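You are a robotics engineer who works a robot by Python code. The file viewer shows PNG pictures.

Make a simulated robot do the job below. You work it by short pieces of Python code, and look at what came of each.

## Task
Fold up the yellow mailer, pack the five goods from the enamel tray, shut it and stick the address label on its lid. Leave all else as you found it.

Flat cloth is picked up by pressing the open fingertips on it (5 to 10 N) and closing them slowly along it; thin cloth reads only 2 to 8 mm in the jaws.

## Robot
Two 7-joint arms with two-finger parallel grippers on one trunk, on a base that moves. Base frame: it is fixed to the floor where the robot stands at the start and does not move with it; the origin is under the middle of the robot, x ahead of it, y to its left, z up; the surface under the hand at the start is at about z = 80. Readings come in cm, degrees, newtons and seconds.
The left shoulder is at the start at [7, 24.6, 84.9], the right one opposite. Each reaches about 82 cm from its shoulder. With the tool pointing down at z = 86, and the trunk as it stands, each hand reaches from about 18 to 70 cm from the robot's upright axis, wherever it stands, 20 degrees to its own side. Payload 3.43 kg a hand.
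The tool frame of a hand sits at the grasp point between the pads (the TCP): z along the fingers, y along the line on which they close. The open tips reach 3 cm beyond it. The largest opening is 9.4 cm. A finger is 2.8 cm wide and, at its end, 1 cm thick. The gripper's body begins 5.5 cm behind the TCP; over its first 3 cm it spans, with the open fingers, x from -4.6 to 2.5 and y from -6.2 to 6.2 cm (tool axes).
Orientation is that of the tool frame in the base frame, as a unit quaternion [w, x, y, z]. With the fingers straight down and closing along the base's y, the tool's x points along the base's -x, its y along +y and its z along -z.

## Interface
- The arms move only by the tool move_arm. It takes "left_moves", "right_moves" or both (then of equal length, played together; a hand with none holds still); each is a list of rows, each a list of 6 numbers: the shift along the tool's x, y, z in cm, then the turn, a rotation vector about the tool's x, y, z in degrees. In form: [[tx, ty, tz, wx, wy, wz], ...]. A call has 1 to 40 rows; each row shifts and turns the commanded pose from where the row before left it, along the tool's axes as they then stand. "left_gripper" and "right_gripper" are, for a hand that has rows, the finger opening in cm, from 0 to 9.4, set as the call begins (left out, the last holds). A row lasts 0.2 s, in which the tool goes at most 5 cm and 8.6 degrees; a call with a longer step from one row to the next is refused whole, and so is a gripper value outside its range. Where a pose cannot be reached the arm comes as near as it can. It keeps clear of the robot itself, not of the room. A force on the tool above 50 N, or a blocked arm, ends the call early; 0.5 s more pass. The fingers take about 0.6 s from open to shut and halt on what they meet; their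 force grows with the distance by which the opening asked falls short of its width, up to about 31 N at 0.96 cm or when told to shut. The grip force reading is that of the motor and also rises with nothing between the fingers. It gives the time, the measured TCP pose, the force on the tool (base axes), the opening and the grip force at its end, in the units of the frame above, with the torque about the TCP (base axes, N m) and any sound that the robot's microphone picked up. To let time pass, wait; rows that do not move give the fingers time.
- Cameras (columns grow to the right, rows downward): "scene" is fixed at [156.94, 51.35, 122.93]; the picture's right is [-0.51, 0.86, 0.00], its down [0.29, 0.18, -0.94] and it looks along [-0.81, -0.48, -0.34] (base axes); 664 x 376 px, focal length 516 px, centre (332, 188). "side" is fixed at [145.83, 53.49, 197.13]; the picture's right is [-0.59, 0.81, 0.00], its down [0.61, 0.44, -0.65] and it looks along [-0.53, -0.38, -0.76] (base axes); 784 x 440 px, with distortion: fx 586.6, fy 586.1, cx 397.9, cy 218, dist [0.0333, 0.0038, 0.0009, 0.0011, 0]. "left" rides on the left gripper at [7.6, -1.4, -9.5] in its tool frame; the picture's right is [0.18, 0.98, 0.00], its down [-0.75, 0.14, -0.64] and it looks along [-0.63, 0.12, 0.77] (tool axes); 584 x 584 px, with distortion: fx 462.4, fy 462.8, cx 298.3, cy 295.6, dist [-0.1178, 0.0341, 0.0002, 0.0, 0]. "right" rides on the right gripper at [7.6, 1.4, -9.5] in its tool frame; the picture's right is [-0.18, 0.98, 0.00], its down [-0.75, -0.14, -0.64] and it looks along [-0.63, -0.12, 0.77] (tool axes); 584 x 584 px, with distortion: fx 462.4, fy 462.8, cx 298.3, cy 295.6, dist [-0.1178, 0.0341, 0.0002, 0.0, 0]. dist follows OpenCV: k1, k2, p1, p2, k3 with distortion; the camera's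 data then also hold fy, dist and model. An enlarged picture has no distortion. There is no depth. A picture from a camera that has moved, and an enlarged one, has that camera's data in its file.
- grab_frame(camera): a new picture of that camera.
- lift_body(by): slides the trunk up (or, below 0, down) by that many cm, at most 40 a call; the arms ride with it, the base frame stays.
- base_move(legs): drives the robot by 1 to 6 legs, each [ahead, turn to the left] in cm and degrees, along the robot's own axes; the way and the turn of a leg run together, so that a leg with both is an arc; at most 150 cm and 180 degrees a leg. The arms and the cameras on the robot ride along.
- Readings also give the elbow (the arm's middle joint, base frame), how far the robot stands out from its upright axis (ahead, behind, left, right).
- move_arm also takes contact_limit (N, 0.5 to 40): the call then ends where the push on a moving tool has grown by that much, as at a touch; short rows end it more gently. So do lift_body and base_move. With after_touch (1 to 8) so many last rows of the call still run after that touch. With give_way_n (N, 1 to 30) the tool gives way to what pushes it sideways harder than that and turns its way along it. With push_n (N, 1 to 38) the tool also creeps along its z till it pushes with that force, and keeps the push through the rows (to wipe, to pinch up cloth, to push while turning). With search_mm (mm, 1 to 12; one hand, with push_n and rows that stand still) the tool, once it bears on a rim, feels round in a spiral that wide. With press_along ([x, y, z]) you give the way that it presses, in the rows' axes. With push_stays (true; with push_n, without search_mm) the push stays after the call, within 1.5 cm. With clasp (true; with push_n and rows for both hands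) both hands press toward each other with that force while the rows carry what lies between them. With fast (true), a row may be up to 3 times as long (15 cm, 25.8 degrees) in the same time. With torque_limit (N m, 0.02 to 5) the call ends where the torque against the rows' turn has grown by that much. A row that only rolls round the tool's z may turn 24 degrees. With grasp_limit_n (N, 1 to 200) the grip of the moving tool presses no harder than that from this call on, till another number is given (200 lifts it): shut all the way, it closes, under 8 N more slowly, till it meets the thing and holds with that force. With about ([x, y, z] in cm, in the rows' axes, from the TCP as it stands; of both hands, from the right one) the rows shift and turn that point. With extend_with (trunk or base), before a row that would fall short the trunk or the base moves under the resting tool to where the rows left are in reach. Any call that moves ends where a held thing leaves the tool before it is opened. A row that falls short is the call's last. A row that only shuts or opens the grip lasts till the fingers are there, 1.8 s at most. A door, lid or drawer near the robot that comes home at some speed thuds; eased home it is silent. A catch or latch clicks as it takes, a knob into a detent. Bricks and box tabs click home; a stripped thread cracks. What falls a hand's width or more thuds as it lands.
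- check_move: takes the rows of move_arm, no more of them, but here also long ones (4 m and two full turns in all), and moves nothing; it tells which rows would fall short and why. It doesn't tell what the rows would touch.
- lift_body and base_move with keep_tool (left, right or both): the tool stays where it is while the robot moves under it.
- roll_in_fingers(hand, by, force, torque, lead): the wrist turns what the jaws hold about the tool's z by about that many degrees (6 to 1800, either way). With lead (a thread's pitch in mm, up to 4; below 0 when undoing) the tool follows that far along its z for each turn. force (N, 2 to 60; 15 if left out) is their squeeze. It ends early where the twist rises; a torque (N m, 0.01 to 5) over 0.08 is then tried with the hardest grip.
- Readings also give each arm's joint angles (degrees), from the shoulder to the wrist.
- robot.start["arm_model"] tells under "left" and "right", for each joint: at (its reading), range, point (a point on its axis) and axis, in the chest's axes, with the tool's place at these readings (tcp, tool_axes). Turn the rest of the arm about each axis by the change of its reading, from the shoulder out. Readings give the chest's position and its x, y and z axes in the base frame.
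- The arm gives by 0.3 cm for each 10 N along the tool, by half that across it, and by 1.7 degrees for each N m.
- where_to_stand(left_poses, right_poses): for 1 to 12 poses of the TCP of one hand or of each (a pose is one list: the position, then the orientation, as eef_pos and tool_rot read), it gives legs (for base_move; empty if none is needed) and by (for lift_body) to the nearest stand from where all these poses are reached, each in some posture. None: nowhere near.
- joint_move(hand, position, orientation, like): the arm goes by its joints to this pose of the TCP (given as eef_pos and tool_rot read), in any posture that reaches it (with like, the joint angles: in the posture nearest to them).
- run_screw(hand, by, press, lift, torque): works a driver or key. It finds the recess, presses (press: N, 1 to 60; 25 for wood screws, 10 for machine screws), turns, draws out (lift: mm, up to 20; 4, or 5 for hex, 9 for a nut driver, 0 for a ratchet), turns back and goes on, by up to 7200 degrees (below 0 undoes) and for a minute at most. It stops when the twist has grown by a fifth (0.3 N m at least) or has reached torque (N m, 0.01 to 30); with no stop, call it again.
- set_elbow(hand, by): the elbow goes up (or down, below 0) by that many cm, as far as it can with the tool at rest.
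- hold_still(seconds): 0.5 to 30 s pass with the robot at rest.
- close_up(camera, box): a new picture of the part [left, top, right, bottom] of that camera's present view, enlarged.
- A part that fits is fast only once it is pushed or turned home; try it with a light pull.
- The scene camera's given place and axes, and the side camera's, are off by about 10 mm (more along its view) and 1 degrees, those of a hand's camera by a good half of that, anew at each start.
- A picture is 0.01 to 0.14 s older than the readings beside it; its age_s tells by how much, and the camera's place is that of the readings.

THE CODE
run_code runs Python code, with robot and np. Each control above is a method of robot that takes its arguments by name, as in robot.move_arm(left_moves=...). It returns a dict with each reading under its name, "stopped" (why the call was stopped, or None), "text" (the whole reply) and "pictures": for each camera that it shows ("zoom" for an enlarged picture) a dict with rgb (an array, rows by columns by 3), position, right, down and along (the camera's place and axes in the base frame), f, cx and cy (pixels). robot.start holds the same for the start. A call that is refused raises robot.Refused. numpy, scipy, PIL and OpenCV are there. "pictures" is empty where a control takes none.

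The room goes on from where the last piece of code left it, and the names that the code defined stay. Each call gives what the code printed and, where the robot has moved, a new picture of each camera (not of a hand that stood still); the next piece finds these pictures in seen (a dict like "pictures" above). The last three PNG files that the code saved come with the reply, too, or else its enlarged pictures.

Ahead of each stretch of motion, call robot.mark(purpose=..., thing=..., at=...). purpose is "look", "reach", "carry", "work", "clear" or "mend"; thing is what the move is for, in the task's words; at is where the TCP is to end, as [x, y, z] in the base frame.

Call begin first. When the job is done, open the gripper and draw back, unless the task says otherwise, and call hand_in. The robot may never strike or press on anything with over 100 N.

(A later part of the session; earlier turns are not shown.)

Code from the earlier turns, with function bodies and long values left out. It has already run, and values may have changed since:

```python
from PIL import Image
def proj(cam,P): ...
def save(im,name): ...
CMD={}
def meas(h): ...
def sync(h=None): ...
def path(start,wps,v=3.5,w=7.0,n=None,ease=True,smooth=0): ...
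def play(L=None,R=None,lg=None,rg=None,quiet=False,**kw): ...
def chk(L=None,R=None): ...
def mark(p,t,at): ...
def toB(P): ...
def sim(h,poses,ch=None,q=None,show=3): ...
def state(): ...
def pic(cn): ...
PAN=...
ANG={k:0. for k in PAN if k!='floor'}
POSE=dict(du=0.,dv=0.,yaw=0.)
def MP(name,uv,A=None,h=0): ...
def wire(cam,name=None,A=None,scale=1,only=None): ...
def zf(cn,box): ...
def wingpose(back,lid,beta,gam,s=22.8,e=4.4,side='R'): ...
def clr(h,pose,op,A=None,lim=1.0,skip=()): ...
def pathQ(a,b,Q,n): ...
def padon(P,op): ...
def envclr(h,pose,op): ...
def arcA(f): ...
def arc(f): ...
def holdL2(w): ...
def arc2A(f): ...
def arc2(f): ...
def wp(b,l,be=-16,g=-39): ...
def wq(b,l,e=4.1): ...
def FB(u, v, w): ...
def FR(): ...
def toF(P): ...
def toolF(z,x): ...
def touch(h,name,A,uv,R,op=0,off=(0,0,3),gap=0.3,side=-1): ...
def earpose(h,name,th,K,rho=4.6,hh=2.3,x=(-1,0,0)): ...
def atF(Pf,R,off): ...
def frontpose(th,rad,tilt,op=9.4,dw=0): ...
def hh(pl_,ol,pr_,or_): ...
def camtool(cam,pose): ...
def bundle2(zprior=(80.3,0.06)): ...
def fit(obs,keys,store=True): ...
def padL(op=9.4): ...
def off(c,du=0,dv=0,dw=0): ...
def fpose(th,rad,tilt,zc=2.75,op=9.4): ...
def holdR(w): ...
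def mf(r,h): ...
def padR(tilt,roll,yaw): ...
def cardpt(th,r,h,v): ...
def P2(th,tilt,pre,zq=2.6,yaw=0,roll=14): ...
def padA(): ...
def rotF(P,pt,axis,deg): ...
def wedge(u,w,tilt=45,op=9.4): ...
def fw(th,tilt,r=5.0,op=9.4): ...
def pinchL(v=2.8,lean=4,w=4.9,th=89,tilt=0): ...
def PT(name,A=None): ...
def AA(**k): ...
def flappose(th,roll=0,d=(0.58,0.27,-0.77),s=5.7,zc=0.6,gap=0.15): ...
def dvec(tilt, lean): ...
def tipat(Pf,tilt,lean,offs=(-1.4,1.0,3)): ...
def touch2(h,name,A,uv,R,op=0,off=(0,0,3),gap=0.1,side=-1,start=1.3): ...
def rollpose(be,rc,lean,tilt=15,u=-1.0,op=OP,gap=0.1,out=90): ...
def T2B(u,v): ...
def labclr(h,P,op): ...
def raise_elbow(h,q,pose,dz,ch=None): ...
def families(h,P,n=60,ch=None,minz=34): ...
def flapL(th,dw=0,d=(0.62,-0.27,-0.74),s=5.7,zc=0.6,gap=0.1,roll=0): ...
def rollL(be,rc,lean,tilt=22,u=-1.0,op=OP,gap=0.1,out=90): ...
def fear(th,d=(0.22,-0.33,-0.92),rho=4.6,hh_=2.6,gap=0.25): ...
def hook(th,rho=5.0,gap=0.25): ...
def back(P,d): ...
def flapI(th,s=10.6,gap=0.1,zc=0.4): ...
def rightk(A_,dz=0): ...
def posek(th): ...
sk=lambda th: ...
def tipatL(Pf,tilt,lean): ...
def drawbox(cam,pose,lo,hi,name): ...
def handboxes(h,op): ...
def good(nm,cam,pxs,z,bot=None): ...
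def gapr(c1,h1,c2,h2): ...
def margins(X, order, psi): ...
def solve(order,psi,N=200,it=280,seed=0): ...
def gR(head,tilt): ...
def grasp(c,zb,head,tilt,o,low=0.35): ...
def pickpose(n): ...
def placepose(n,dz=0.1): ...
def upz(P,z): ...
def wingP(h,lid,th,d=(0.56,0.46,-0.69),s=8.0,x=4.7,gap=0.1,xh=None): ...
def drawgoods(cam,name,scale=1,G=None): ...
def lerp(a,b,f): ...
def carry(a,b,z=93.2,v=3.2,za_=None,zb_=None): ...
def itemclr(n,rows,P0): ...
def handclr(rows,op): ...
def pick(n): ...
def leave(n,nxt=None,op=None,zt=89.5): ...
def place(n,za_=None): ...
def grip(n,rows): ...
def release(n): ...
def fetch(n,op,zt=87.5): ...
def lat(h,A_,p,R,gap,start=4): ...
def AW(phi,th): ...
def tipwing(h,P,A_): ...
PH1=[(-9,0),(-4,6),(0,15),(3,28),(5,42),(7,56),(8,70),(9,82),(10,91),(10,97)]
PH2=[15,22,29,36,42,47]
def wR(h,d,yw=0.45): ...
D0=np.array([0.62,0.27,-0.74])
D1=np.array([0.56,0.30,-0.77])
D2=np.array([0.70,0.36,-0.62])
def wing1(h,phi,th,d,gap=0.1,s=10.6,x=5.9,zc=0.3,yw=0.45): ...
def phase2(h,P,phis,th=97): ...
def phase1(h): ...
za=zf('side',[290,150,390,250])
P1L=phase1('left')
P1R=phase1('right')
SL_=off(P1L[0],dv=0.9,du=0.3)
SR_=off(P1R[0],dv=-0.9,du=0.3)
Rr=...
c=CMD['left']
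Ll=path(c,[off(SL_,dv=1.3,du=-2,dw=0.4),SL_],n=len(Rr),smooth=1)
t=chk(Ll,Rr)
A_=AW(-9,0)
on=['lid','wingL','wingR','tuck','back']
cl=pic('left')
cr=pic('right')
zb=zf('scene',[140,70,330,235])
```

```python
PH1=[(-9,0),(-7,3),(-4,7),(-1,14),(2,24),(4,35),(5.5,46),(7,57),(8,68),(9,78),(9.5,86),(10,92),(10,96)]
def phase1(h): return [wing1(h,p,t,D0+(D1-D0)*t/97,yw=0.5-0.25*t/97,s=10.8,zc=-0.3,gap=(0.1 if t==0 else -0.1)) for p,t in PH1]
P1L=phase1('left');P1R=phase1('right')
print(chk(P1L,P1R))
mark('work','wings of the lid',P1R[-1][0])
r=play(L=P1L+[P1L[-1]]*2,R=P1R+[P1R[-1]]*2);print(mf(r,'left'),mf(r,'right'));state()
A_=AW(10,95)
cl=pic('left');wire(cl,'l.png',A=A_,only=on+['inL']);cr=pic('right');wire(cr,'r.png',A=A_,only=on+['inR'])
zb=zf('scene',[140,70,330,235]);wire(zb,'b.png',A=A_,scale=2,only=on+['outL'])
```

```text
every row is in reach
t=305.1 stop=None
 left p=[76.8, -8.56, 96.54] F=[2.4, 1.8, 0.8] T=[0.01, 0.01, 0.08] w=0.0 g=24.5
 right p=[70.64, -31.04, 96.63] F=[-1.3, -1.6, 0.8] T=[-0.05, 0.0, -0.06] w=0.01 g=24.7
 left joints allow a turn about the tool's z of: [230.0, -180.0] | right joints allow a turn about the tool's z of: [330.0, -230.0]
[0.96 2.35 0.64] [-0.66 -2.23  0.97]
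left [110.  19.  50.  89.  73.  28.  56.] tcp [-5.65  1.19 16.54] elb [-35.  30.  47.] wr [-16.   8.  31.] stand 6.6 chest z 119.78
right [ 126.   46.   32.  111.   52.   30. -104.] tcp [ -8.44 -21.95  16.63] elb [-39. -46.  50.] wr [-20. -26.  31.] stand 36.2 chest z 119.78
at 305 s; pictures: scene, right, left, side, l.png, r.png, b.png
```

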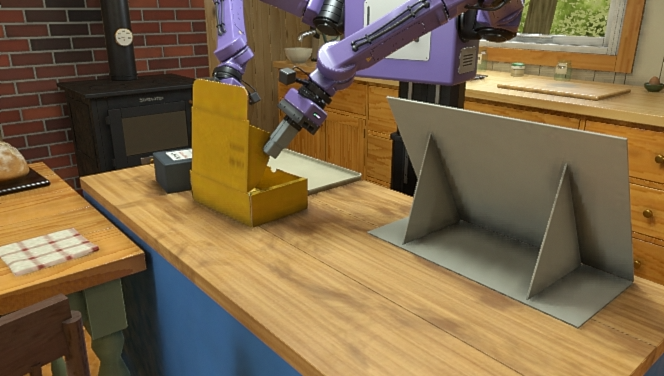

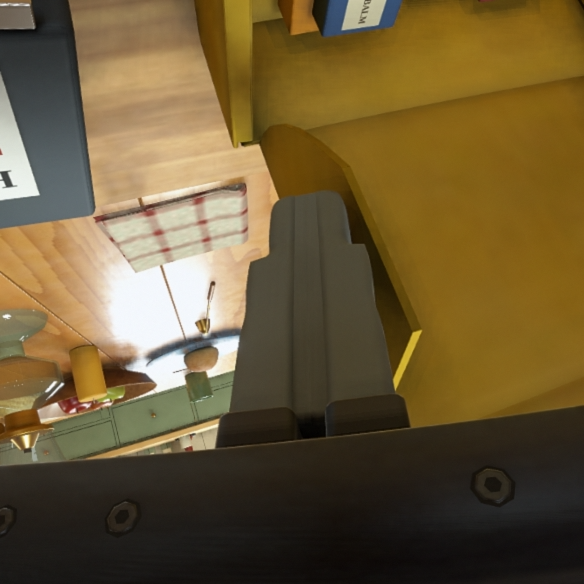

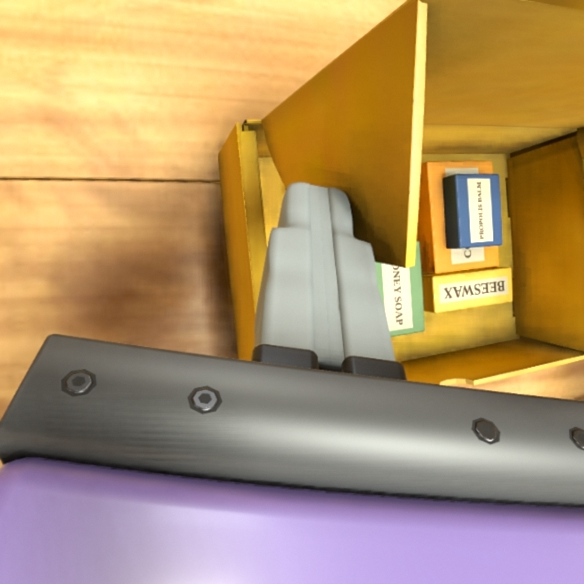

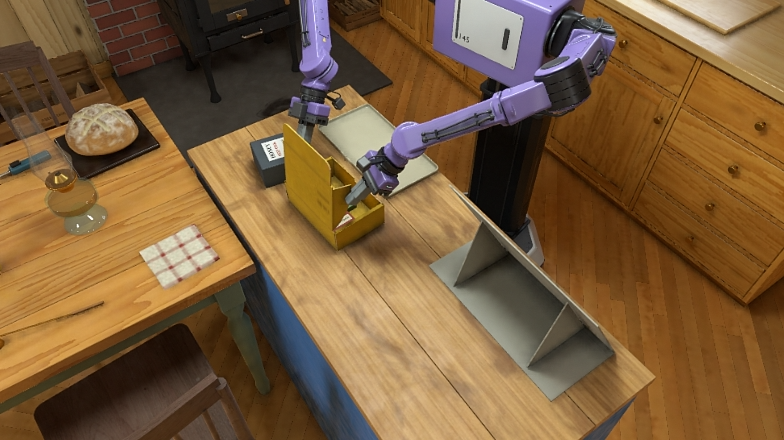

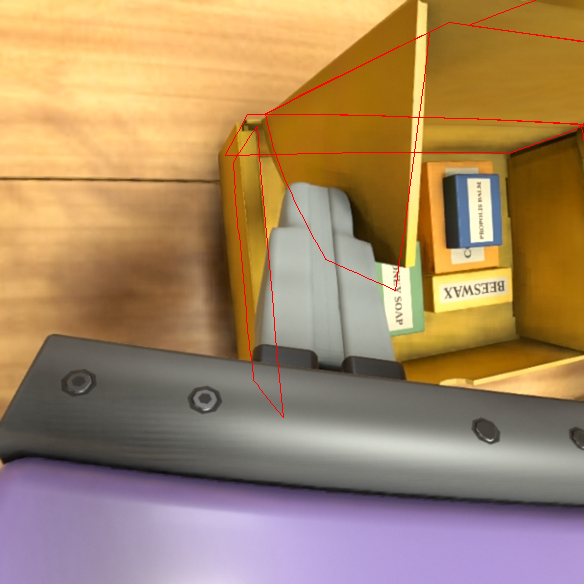

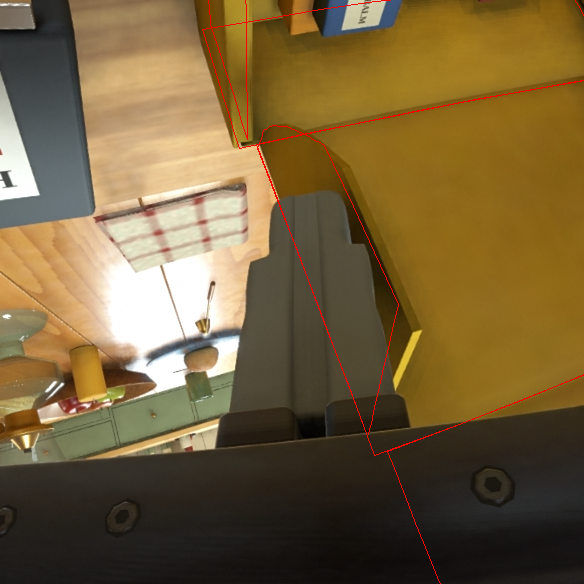

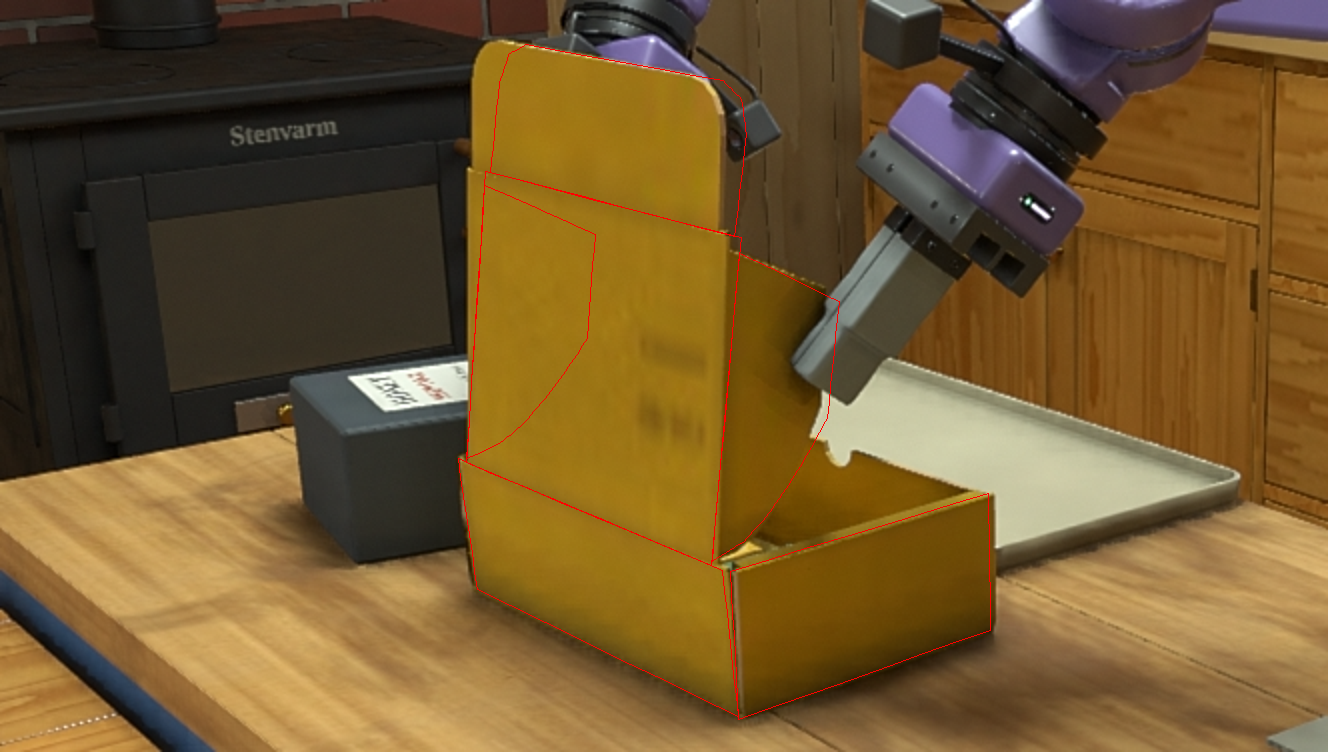

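```python
ANG.update(lid=9,wingL=97,wingR=97,tuck=1)
obs=[(cl,'wingL',(25.75,16.25),(410,265)),(cl,'wingL',(27.9,10.2),(421,2)),(cr,'wingR',(25.75,-16.25),(417,331)),(cr,'wingR',(20.5,-16.25),(345,163)),(zb,'lid',(28.55,-10.2),(235,85),-0.15),(zb,'lid',(28.55,10.2),(363,116),-0.15)]
fit(obs,['lid','wingL','wingR'])
for h,nm,pt in(('left','wingL',(1.4,1,3)),('right','wingR',(-1.4,1,3))):
    m=meas(h);Rp,t=PT(nm)
    for p in(pt,(-pt[0],1,3)): q=(toB(m[0]+m[1]@np.array(p))-t)@Rp;print(h,p,round(q[0]-14.3,2),round(abs(q[1])-10.2,2),round(q[2],2))
    print(tipwing(h,m,AA()))
```

```text
{'lid': 9.83, 'wingL': 97.56, 'wingR': 100.41} res [  0.   2.   8.  -9.  -0. -11.  -1.  -4.  -2.   0.  -2.   3.]
left (1.4, 1, 3) 8.65 3.79 0.05
left (-1.4, 1, 3) 7.22 6.14 -0.48
(np.float64(7.710412521284162), np.float64(4.624840668493611))
right (-1.4, 1, 3) 8.74 3.92 -0.23
right (1.4, 1, 3) 7.32 6.24 -0.88
(np.float64(7.805588514489312), np.float64(4.6933363231638126))
at 305 s; pictures: none, as the robot has not moved
```

```python
def wing2(h,phi,th,d,s,x,gap=-0.1,yw=0.25):
    sg=1 if h=='left' else -1;nm='wingL' if h=='left' else 'wingR';A_=AW(phi,th);R=wR(h,d,yw)
    return lat(h,A_,MP(nm,(14.3+s,sg*(10.2+x)),A_)[0]-R@np.array([1.4*sg,1,3]),R,gap)
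PH2=[9,13,18,24,30,36,41,45,48]
P2={h:[wing2(h,p,95.5,D1+(D2-D1)*(p-7)/41,8.7-0.15*(p-7)/41,3.85) for p in PH2] for h in('left','right')}
for i,p in enumerate(PH2): print(p,toF(P2['left'][i][0]),toF(P2['right'][i][0]),clr('left',P2['left'][i],0,AW(p,95),lim=1.3))
print(toF(CMD['left'][0]),toF(CMD['right'][0]),chk(P2['left'],P2['right']));sim('left',P2['left'],show=3)
mark('work','lid of the mailer',P2['right'][-1][0])
r=play(L=P2['left']+[P2['left'][-1]]*2,R=P2['right']+[P2['right'][-1]]*2,contact_limit=8);print(mf(r,'left'),mf(r,'right'));state()
A_=AW(47,95)
cl=pic('left');wire(cl,'l.png',A=A_,only=on+['inL']);cr=pic('right');wire(cr,'r.png',A=A_,only=on+['inR'])
zb=zf('scene',[170,90,330,235]);wire(zb,'b.png',A=A_,scale=2,only=on+['outL'])
```

```text
9 [-0.05 11.54 16.36] [ -0.05 -11.52  16.36] {'wingL': ('fp0', -0.13)}
13 [-0.62 11.55 15.9 ] [ -0.62 -11.53  15.9 ] {'wingL': ('fp0', -0.13)}
18 [-1.29 11.56 15.27] [ -1.29 -11.55  15.27] {'wingL': ('fp0', -0.13)}
24 [-2.02 11.58 14.45] [ -2.02 -11.57  14.45] {'wingL': ('fp0', -0.13)}
30 [-2.67 11.59 13.56] [ -2.67 -11.58  13.56] {'wingL': ('fp0', -0.13)}
36 [-3.23 11.61 12.61] [ -3.23 -11.6   12.61] {'wingL': ('fp0', -0.13)}
41 [-3.63 11.62 11.77] [ -3.63 -11.61  11.77] {'wingL': ('fp0', -0.12)}
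45 [-3.89 11.63 11.09] [ -3.89 -11.62  11.09] {'wingL': ('fp0', -0.11), 'outL': ('fm0', 0.83), 'spL': ('fm0', 0.83), 'inL': ('fm0', 0.99)}
48 [-4.06 11.64 10.56] [ -4.06 -11.63  10.56] {'efL': ('fm0', 1.0), 'wingL': ('fp0', -0.1), 'outL': ('fm0', 0.34), 'spL': ('fm0', 0.35), 'inL': ('fm0', 0.51)}
[ 0.18 11.49 16.53] [  0.18 -11.6   16.53] every row is in reach
2 [108.  21.  50.  94.  55.  27.  73.] err 0.00 stand 5.9 elb [-35.  32.  47.] wr [-18.   9.  29.] d 46.9
5 [ 99.  28.  56. 100.  28.  32.  88.] err 0.00 stand 5.2 elb [-36.  34.  42.] wr [-21.  10.  25.] d 44.9
8 [ 91.  31.  60. 101.  13.  34.  94.] err 0.02 stand 4.8 elb [-36.  36.  39.] wr [-22.  10.  22.] d 44.5
t=309.0 stop=None
 left p=[72.59, -7.16, 90.53] F=[0.0, 0.0, 0.1] T=[0.03, 0.01, 0.03] w=0.0 g=24.5
 right p=[66.6, -29.97, 90.51] F=[-0.1, -0.1, 1.0] T=[-0.01, 0.0, 0.0] w=0.01 g=24.1
 left joints allow a turn about the tool's z of: [200.0, -170.0] | right joints allow a turn about the tool's z of: [310.0, -200.0]
[0.2  0.25 0.06] [ 0.07 -0.04 -0.58]
left [ 90.  32.  61. 101.  13.  35.  93.] tcp [-10.03   1.96  10.53] elb [-36.  36.  38.] wr [-23.  10.  22.] stand 4.6 chest z 119.73
right [102.  59.  44. 119.  -2.  41. -74.] tcp [-12.59 -21.49  10.51] elb [-41. -50.  41.] wr [-27. -27.  22.] stand 36.9 chest z 119.73
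at 309 s; pictures: scene, right, left, side, l.png, r.png, b.png
```

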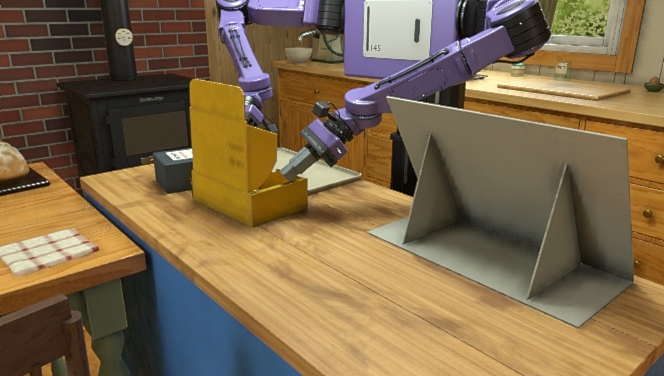

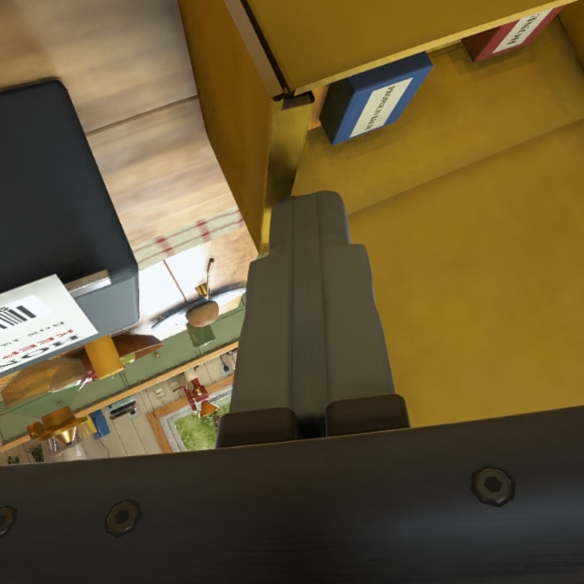

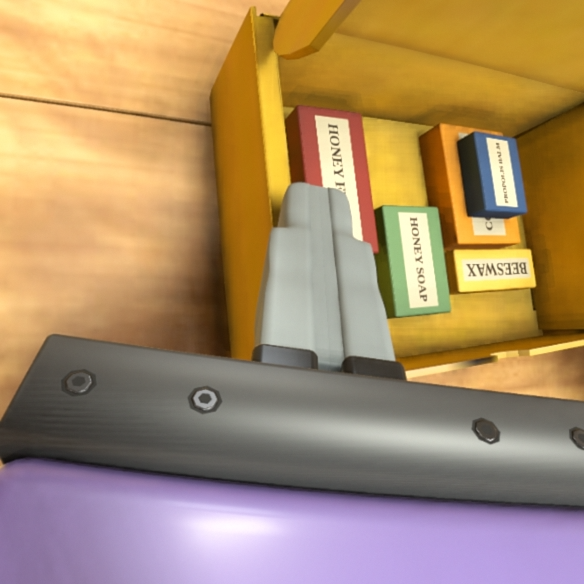

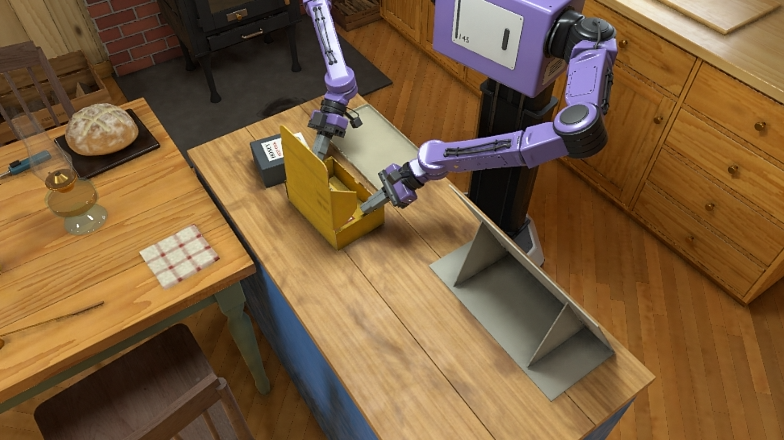

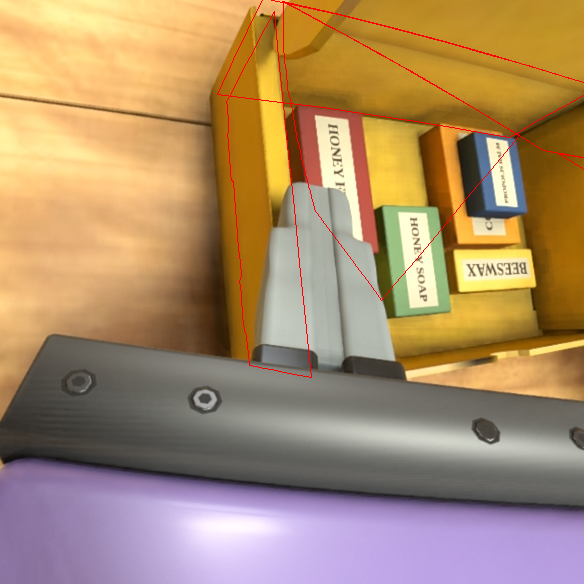

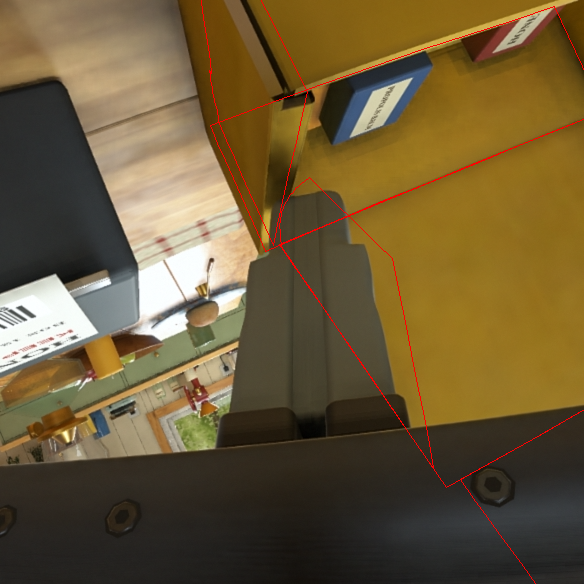

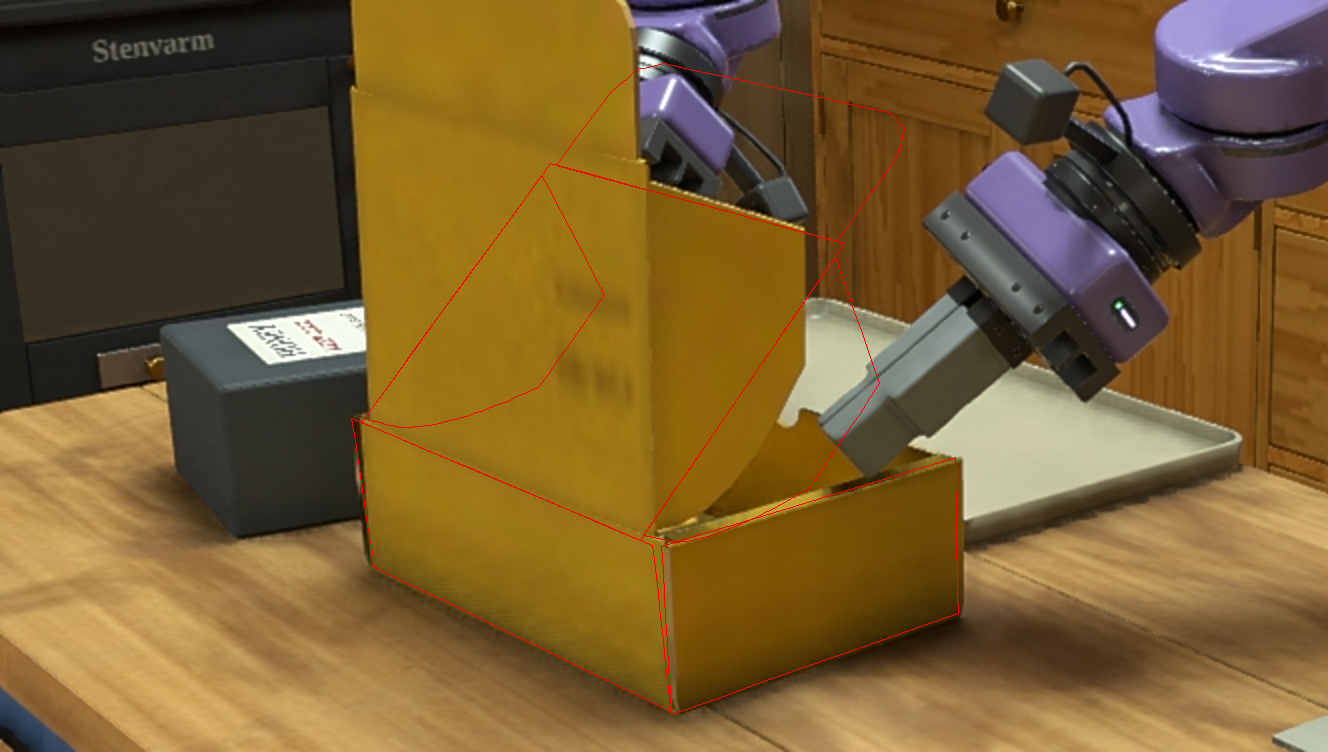

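```python
zs=zf('side',[262,110,402,260]);save(zs['rgb'],'a.png')
zl=zf('left',[220,0,380,110]);save(zl['rgb'],'l.png')
zb2=zf('scene',[235,165,295,205]);save(zb2['rgb'],'b.png')
```

```text
at 309 s; pictures: a.png, l.png, b.png
```

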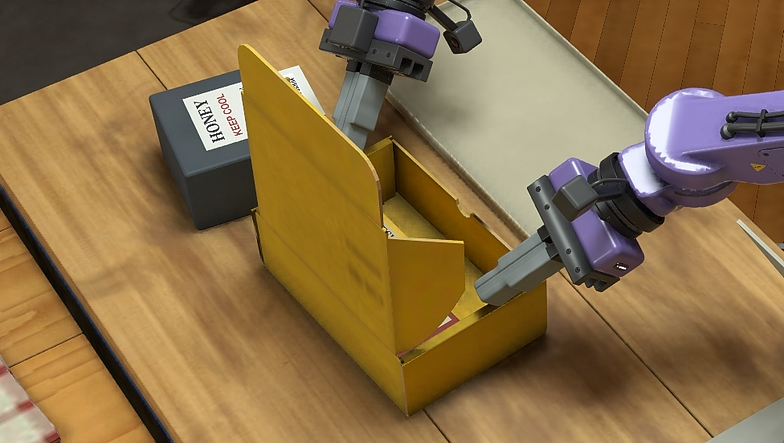

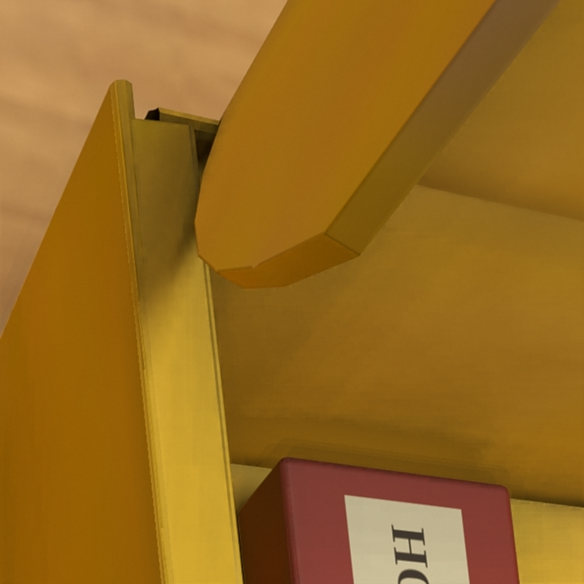

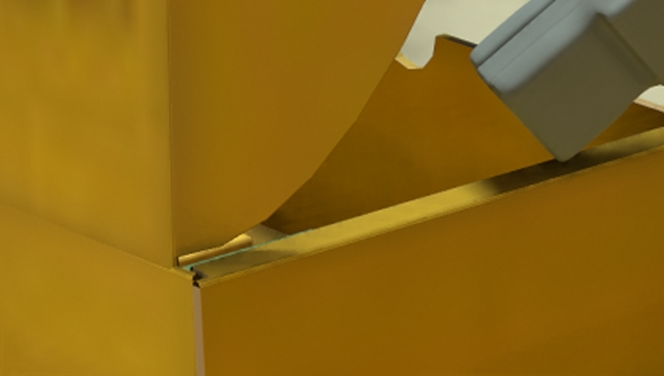

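```python
ANG.update(lid=5,wingL=65,wingR=65)
obs=[(zs,'wingL',(25.75,16.25),(463,242)),(zs,'wingL',(20.5,16.25),(464,290)),(zs,'lid',(28.55,10.2),(384,227)),(zs,'lid',(28.55,-10.2),(241,91)),(zb,'wingL',(25.75,16.25),(402.5,114)),(zb,'wingL',(20.5,16.25),(402.5,182)),(zb,'lid',(28.55,-10.2),(176,44),-0.15),(zb,'lid',(28.55,10.2),(323,79),-0.15),
(zs,'outL',(7.45,11.25),(409,415),-0.15),(zs,'outL',(-7.45,11.25),(547,332),-0.15),(zs,'back',(7.3,-11),(263,263),-0.15),(zb,'outL',(7.45,11.25),(338,356),-0.15),(zb,'outL',(-7.45,11.25),(481,306),-0.15),(zb,'back',(7.3,-11),(186,284),-0.15),(zb,'back',(14.3,11),(328,270),-0.15),(zs,'back',(14.3,-11),(253,211),-0.15),(zs,'front',(-14.1,-1.1),(457,201)),(zs,'front',(-14.1,1.1),(471,215))]
fit(obs,['du','dv','yaw','back','front','lid','wingL'])
wire(zs,'a.png',only=on+['outL','front','wingR']);wire(zb2,'b.png',only=['wingL','lid','back','outL','spL']);wire(zl,'l.png',only=['wingL','back','outL','spL'])
```

```text
{'du': -7.54, 'dv': -10.4, 'yaw': -6.43, 'back': 89.8, 'front': 90.48, 'lid': 3.24, 'wingL': 68.1} res [ 1.  0.  0. -1.  1.  4.  1. -1. -1.  2. -1.  2. -0.  1. -2.  4. -1.  1. -1. -1.  2.  1. -0.  0. -0. -0.  0. -1.  2.  0.  0. -0. -2. -2. -1. -2.]
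at 309 s; pictures: a.png, b.png, l.png
```

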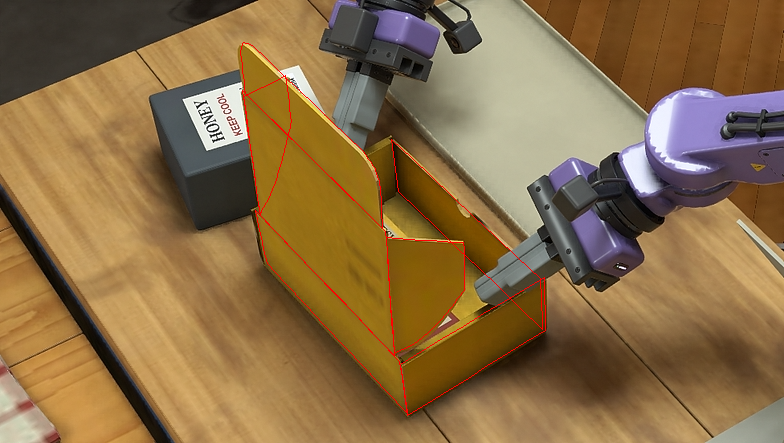

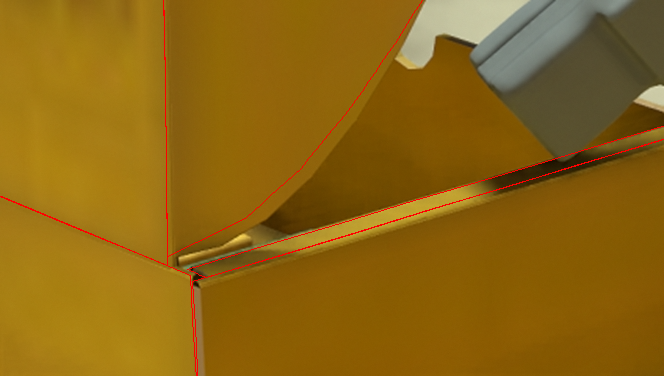

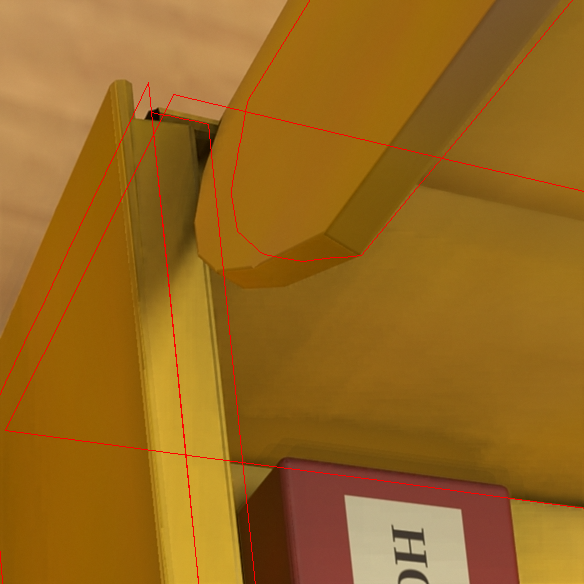

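```python
ANG.update(wingR=69,back=90,lid=3,front=90)
def AW(phi,th): return AA(lid=phi,wingL=th,wingR=th)
E1=np.array([0.56,0.38,-0.74]);E2=np.array([0.74,0.40,-0.54])
dphi=lambda p: E1+(E2-E1)*np.clip((p-8)/54,0,1)
SC,XC=10.8,2.1
def wp(h,p,th,gap=0.05): return wing2(h,p,th,dphi(p),SC,XC,gap=gap,yw=0.3)
ST1=[(3,68,1.0),(3,68,0.2),(4,76,0.1),(5,84,0.05),(6,91,0.05),(7,96,0.05)]
PH3=[11,16,22,28,34,40,46,52,57,61]
for h in('left','right'):
    sg=1 if h=='left' else -1;c=CMD[h]
    a=[wp(h,*s) for s in ST1];b=[wp(h,p,96) for p in PH3]
    pre=path(c,[(FB(-3.0,sg*14.5,14.0),lerp(c,a[0],0.4)[1]),off(a[0],dv=sg*1.6,du=-2.2,dw=-0.3),a[0]],v=2.5,n=7,smooth=1)
    globals()['W3'+h]=(pre,a[1:],b)
    for P in pre:print(h,toF(P[0]),clr(h,P,0,AW(3,68),lim=1.2))
    for (p,t),P in zip([s[:2] for s in ST1[1:]]+[(p,96) for p in PH3],a[1:]+b): print(' ',p,t,toF(P[0]),clr(h,P,0,AW(p,t),lim=1.3),labclr(h,P,0)[1] if h=='right' else '')
    sim(h,pre+a[1:]+b,show=3)
```

```text
left [-3.59 12.59 11.61] {}
left [-3.14 13.7  13.09] {}
left [-2.38 14.77 14.78] {'wingL': ('fp0', 1.08)}
left [-1.33 15.61 16.48] {'wingL': ('fp0', 1.06)}
left [-0.07 16.   17.91] {}
left [ 1.24 15.64 18.67] {}
left [ 2.3  14.97 18.91] {'wingL': ('fp1', 1.0)}
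  3 68 [ 2.3  14.17 18.91] {'wingL': ('fp1', 0.2)} 
  4 76 [ 2.02 13.32 18.86] {'wingL': ('fp0', 0.1)} 
  5 84 [ 1.79 12.67 18.81] {'wingL': ('fp0', 0.05)} 
  6 91 [ 1.59 12.33 18.75] {'wingL': ('fp0', 0.05)} 
  7 96 [ 1.42 12.12 18.7 ] {'wingL': ('fp0', 0.06)} 
  11 96 [ 0.67 12.11 18.39] {'wingL': ('fp0', 0.05)} 
  16 96 [-0.24 12.07 17.91] {'wingL': ('fp0', 0.06)} 
  22 96 [-1.27 12.05 17.25] {'wingL': ('fp0', 0.06)} 
  28 96 [-2.25 12.06 16.48] {'wingL': ('fp0', 0.06)} 
  34 96 [-3.14 12.01 15.61] {'wingL': ('fp0', 0.05)} 
  40 96 [-3.94 11.99 14.66] {'wingL': ('fp0', 0.05)} 
  46 96 [-4.65 11.99 13.63] {'wingL': ('fp0', 0.05)} 
  52 96 [-5.26 11.98 12.54] {'tuck': ('body', 0.78), 'wingL': ('fp0', 0.05)} 
  57 96 [-5.68 11.98 11.58] {'tuck': ('body', 0.62), 'wingL': ('fp0', 0.05)} 
  61 96 [-5.96 12.01 10.8 ] {'tuck': ('body', 0.62), 'efL': ('fm0', 1.3), 'wingL': ('fp0', 0.06), 'outL': ('fm0', 0.75), 'spL': ('fm0', 0.75), 'inL': ('fm0', 0.93)} 
2 [106.  30.  50. 100.  42.  23.  81.] err 0.02 stand 3.0 elb [-37.  36.  45.] wr [-19.  13.  28.] d 44.9
5 [115.  22.  43.  89. 101.  18.  35.] err 0.01 stand 4.1 elb [-36.  32.  50.] wr [-14.  13.  33.] d 48.6
8 [115.  18.  44.  87. 102.  18.  37.] err 0.00 stand 5.9 elb [-36.  30.  50.] wr [-14.  11.  33.] d 49.6
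11 [116.  16.  42.  88. 100.  16.  43.] err 0.01 stand 6.6 elb [-36.  29.  50.] wr [-15.  10.  33.] d 49.1
14 [115.  20.  43.  97.  53.  16.  85.] err 0.00 stand 5.6 elb [-36.  31.  50.] wr [-18.  10.  30.] d 46.0
17 [102.  31.  55. 104.  23.  29.  94.] err 0.00 stand 5.5 elb [-37.  36.  43.] wr [-22.  11.  27.] d 43.2
20 [ 90.  36.  61. 106.   3.  35. 100.] err 0.00 stand 5.4 elb [-37.  38.  38.] wr [-25.  11.  22.] d 42.2
21 [ 87.  36.  62. 106.  -2.  36. 101.] err 0.00 stand 5.3 elb [-38.  38.  37.] wr [-25.  11.  21.] d 42.3
right [ -3.62 -12.41  11.59] {}
right [ -3.17 -13.59  13.04] {}
right [ -2.42 -14.72  14.72] {'wingR': ('fp0', 1.1)}
right [ -1.37 -15.59  16.43] {'wingR': ('fp0', 1.04)}
right [ -0.1  -15.98  17.88] {}
right [  1.22 -15.64  18.66] {}
right [  2.3  -14.97  18.91] {'wingR': ('fp1', 1.0)}
  3 68 [  2.3  -14.17  18.91] {'wingR': ('fp1', 0.2)} 9.2
  4 76 [  2.02 -13.32  18.86] {'wingR': ('fp0', 0.1)} 9.6
  5 84 [  1.79 -12.67  18.81] {'wingR': ('fp0', 0.06)} 9.9
  6 91 [  1.59 -12.33  18.75] {'wingR': ('fp0', 0.06)} 10.0
  7 96 [  1.42 -12.12  18.7 ] {'wingR': ('fp0', 0.06)} 10.1
  11 96 [  0.67 -12.12  18.39] {'wingR': ('fp0', 0.06)} 9.8
  16 96 [ -0.24 -12.1   17.91] {'wingR': ('fp0', 0.05)} 9.3
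  22 96 [ -1.27 -12.04  17.25] {'wingR': ('fp0', 0.06)} 8.8
  28 96 [ -2.25 -12.05  16.48] {'wingR': ('fp0', 0.05)} 8.1
  34 96 [ -3.14 -12.02  15.61] {'wingR': ('fp0', 0.06)} 7.4
  40 96 [ -3.94 -11.98  14.66] {'wingR': ('fp0', 0.05)} 6.6
  46 96 [ -4.65 -11.98  13.63] {'wingR': ('fp0', 0.05)} 5.9
  52 96 [ -5.26 -11.98  12.54] {'tuck': ('body', 0.78), 'wingR': ('fp0', 0.05)} 5.2
  57 96 [ -5.68 -11.98  11.58] {'tuck': ('body', 0.62), 'wingR': ('fp0', 0.05)} 4.9
  61 96 [ -5.96 -12.01  10.8 ] {'tuck': ('body', 0.62), 'efR': ('fm0', 1.3), 'wingR': ('fp0', 0.06), 'outR': ('fm0', 0.75), 'spR': ('fm0', 0.75), 'inR': ('fm0', 0.93)} 4.6
2 [121.  62.  33. 119.  25.  30. -91.] err 0.01 stand 39.8 elb [-44. -51.  45.] wr [-24. -30.  28.] d 36.9
5 [ 137.   45.   17.  111.   67.   13. -109.] err 0.02 stand 41.0 elb [-42. -46.  53.] wr [-19. -32.  33.] d 40.5
8 [ 134.   42.   21.  109.   66.   14. -106.] err 0.00 stand 38.9 elb [-40. -45.  53.] wr [-18. -30.  33.] d 41.3
11 [ 133.   43.   24.  110.   61.   18. -103.] err 0.01 stand 37.6 elb [-40. -45.  53.] wr [-19. -29.  33.] d 40.8
14 [126.  54.  32. 117.  35.  28. -92.] err 0.00 stand 37.2 elb [-42. -49.  48.] wr [-22. -28.  30.] d 37.7
17 [114.  62.  39. 123.  10.  36. -82.] err 0.00 stand 37.3 elb [-43. -51.  44.] wr [-26. -28.  27.] d 35.2
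20 [101.  65.  45. 124. -12.  42. -72.] err 0.00 stand 37.5 elb [-43. -52.  40.] wr [-29. -28.  22.] d 34.7
21 [ 98.  65.  46. 124. -17.  43. -69.] err 0.00 stand 37.5 elb [-43. -52.  40.] wr [-30. -28.  21.] d 34.8
at 309 s; pictures: none, as the robot has not moved
```

```python
pl,al,bl=W3left;pr,ar,br=W3right
print(chk(pl+al,pr+ar))
mark('mend','wings of the lid',ar[-1][0])
r=play(L=pl+al+[al[-1]]*3,R=pr+ar+[ar[-1]]*3);print(mf(r,'left'),mf(r,'right'))
A_=AW(7,96)
cl=pic('left');wire(cl,'l.png',A=A_,only=on+['inL']);cr=pic('right');wire(cr,'r.png',A=A_,only=on+['inR'])
zb=zf('scene',[170,70,330,235]);wire(zb,'b.png',A=A_,scale=2,only=on+['outL'])
```

```text
every row is in reach
t=312.1 stop=None
 left p=[77.7, -8.25, 98.77] F=[0.4, 2.3, -0.4] T=[0.05, -0.01, 0.06] w=0.0 g=24.2
 right p=[71.63, -31.87, 98.67] F=[-0.4, -2.4, 0.2] T=[-0.06, -0.05, -0.06] w=0.01 g=24.0
 left joints allow a turn about the tool's z of: [360.0, -70.0] | right joints allow a turn about the tool's z of: [310.0, -240.0]
[-0.16  2.43 -0.06] [ 0.33 -2.27  0.21]
at 312 s; pictures: scene, right, left, side, l.png, r.png, b.png
```

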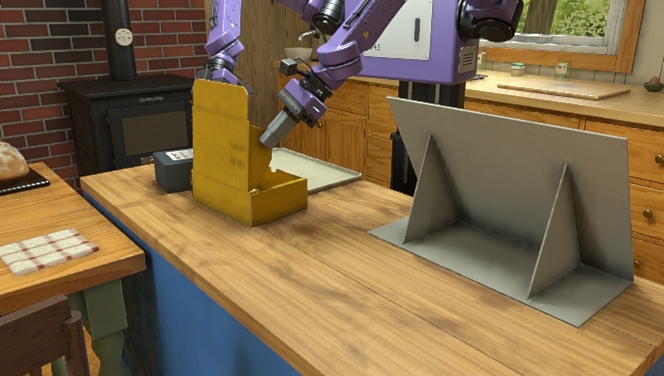

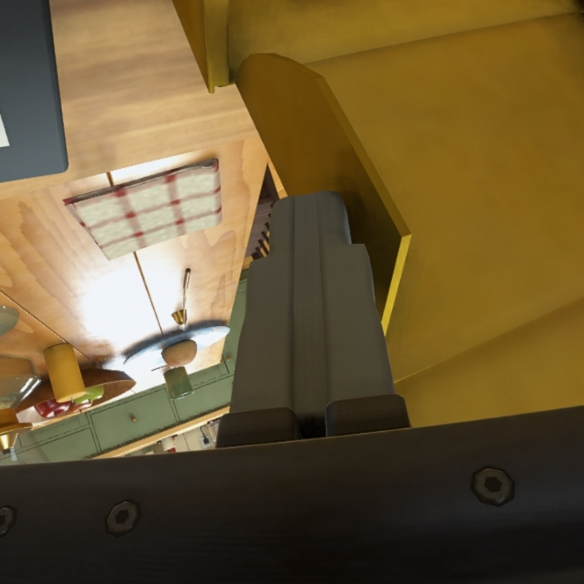

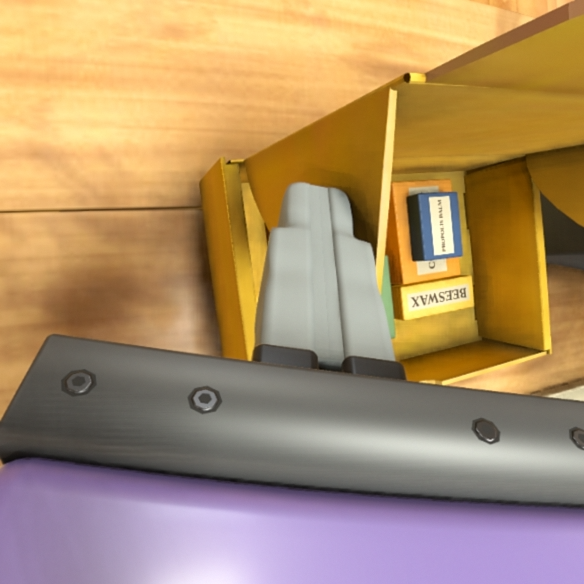

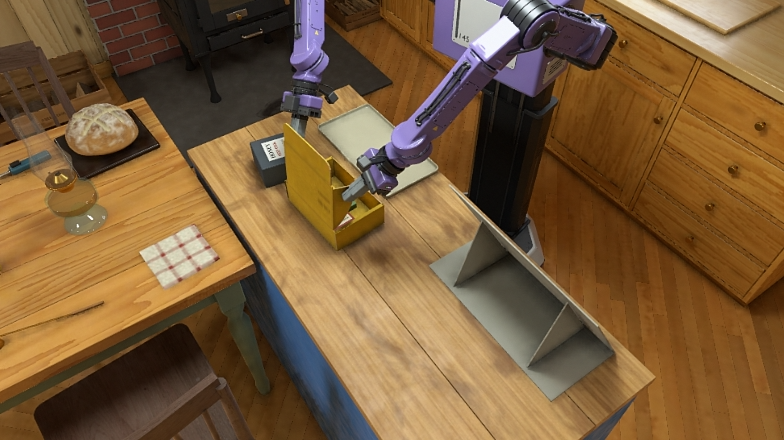

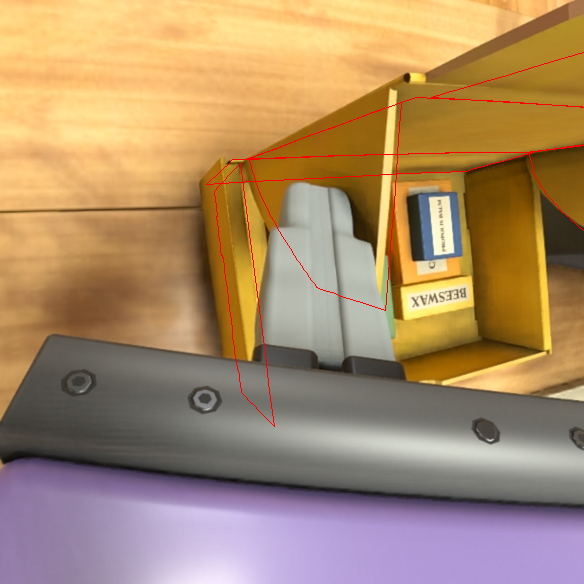

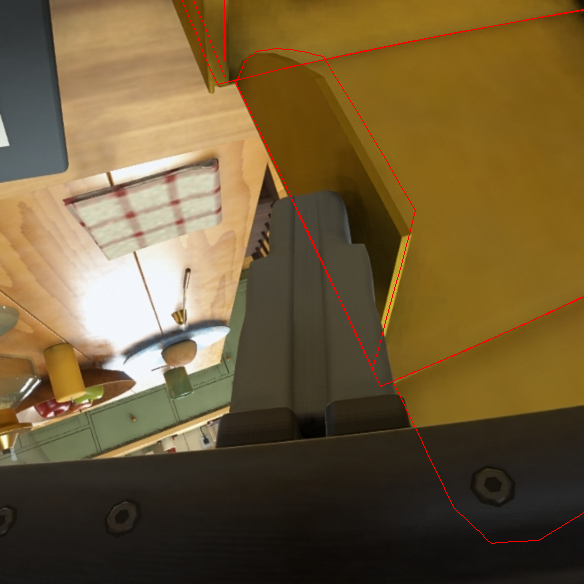

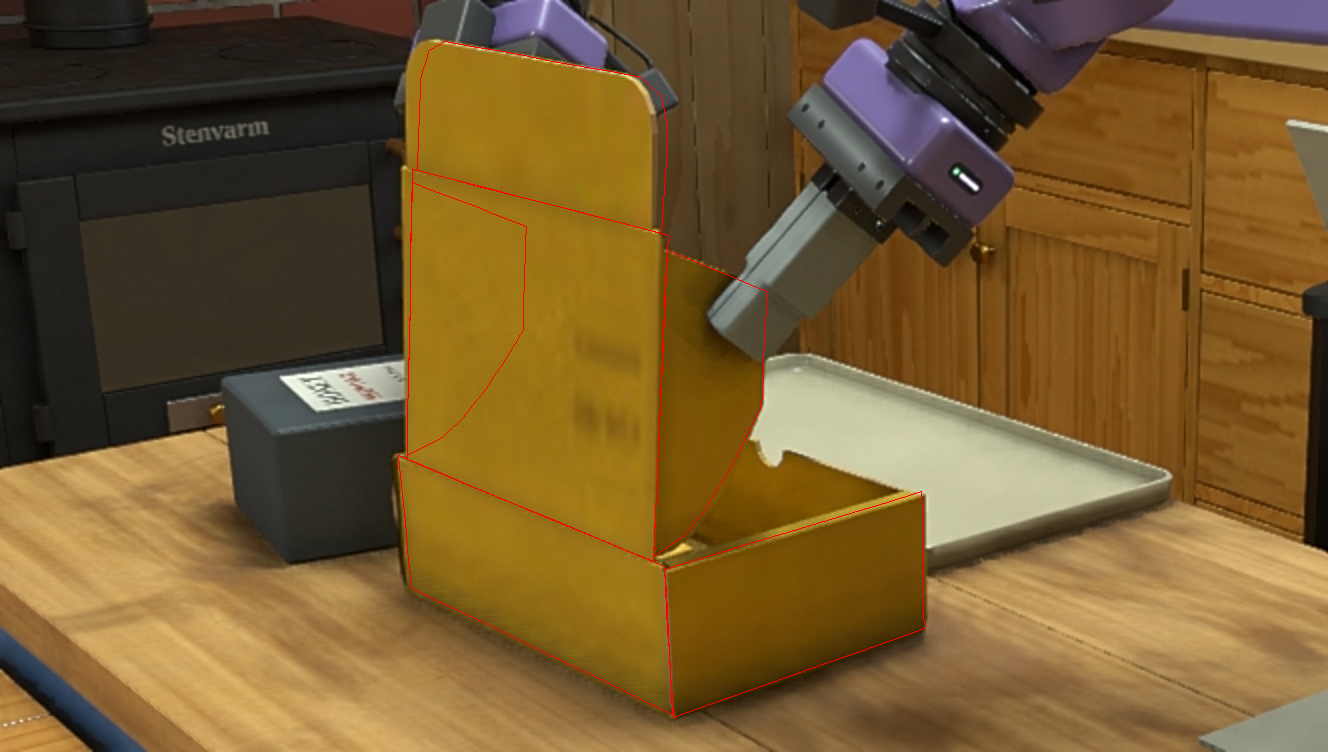

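```python
import inspect
print(state())
print(ANG,POSE)
```

```text
left [129.  -6.  17.  88.  77. -13. 105.] tcp [-4.81  1.63 18.77] elb [-37.  19.  56.] wr [-15.  10.  33.] stand 6.9 chest z 120.02
right [ 132.   43.   24.  110.   61.   17. -103.] tcp [ -7.33 -22.63  18.67] elb [-40. -45.  53.] wr [-19. -29.  33.] stand 37.6 chest z 120.02
None
{'front': 90, 'back': 90, 'lid': 3, 'tuck': 1, 'efL': 90, 'ebL': 90, 'wingL': 68.1, 'outL': 90, 'spL': 88, 'inL': 92, 'efR': 90, 'ebR': 90, 'wingR': 69, 'outR': 90, 'spR': 88, 'inR': 92} {'du': -7.54, 'dv': -10.4, 'yaw': -6.43, 'dw': 0.0}
at 312 s; pictures: none, as the robot has not moved
```

```python
cS=pic('side');cL=pic('left');cR=pic('right');cC=pic('scene')
A_=AW(4.5,95)
on=['lid','wingL','wingR','tuck','back','front','outL','outR']
a=wire(cL,None,A_,1,on);b=wire(cR,None,A_,1,on)
Image.fromarray(np.hstack([a,b])).save('h.png')
p=proj(cS,[FB((0,0,10))] if False else [MP('floor',(0,0))[0]])[0];print(p)
z=zf('side',[int(p[0]-90),int(p[1]-120),int(p[0]+90),int(p[1]+50)]);save(z,'zs.png') if False else Image.fromarray(z['rgb']).save('zs.png')
p=proj(cC,[MP('floor',(0,0))[0]])[0];print(p)
z2=zf('scene',[int(p[0]-100),int(p[1]-150),int(p[0]+100),int(p[1]+30)]);Image.fromarray(z2['rgb']).save('zc.png')
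print(PAN['lid'],PAN['wingL'],PAN['tuck'],sep='\n')
```

```text
[335.71 210.17]
[249.   203.28]
('back', (14.3, 0), (0, -1), [(14.3, -10.2), (28.55, -10.2), (28.55, 10.2), (14.3, 10.2)])
('lid', (0, 10.2), (1, 0), [(14.5, 10.2), (15.2, 11.9), (16.2, 13.1), (17.6, 14.3), (19, 15.3), (20.5, 16.25), (25.75, 16.25), (27.9, 10.2)])
('lid', (28.55, 0), (0, -1), [(28.55, -9.75), (32.8, -9.75), (34.2, -9.15), (34.8, -7.7), (34.8, 7.7), (34.2, 9.15), (32.8, 9.75), (28.55, 9.75)])
at 312 s; pictures: h.png, zs.png, zc.png
```

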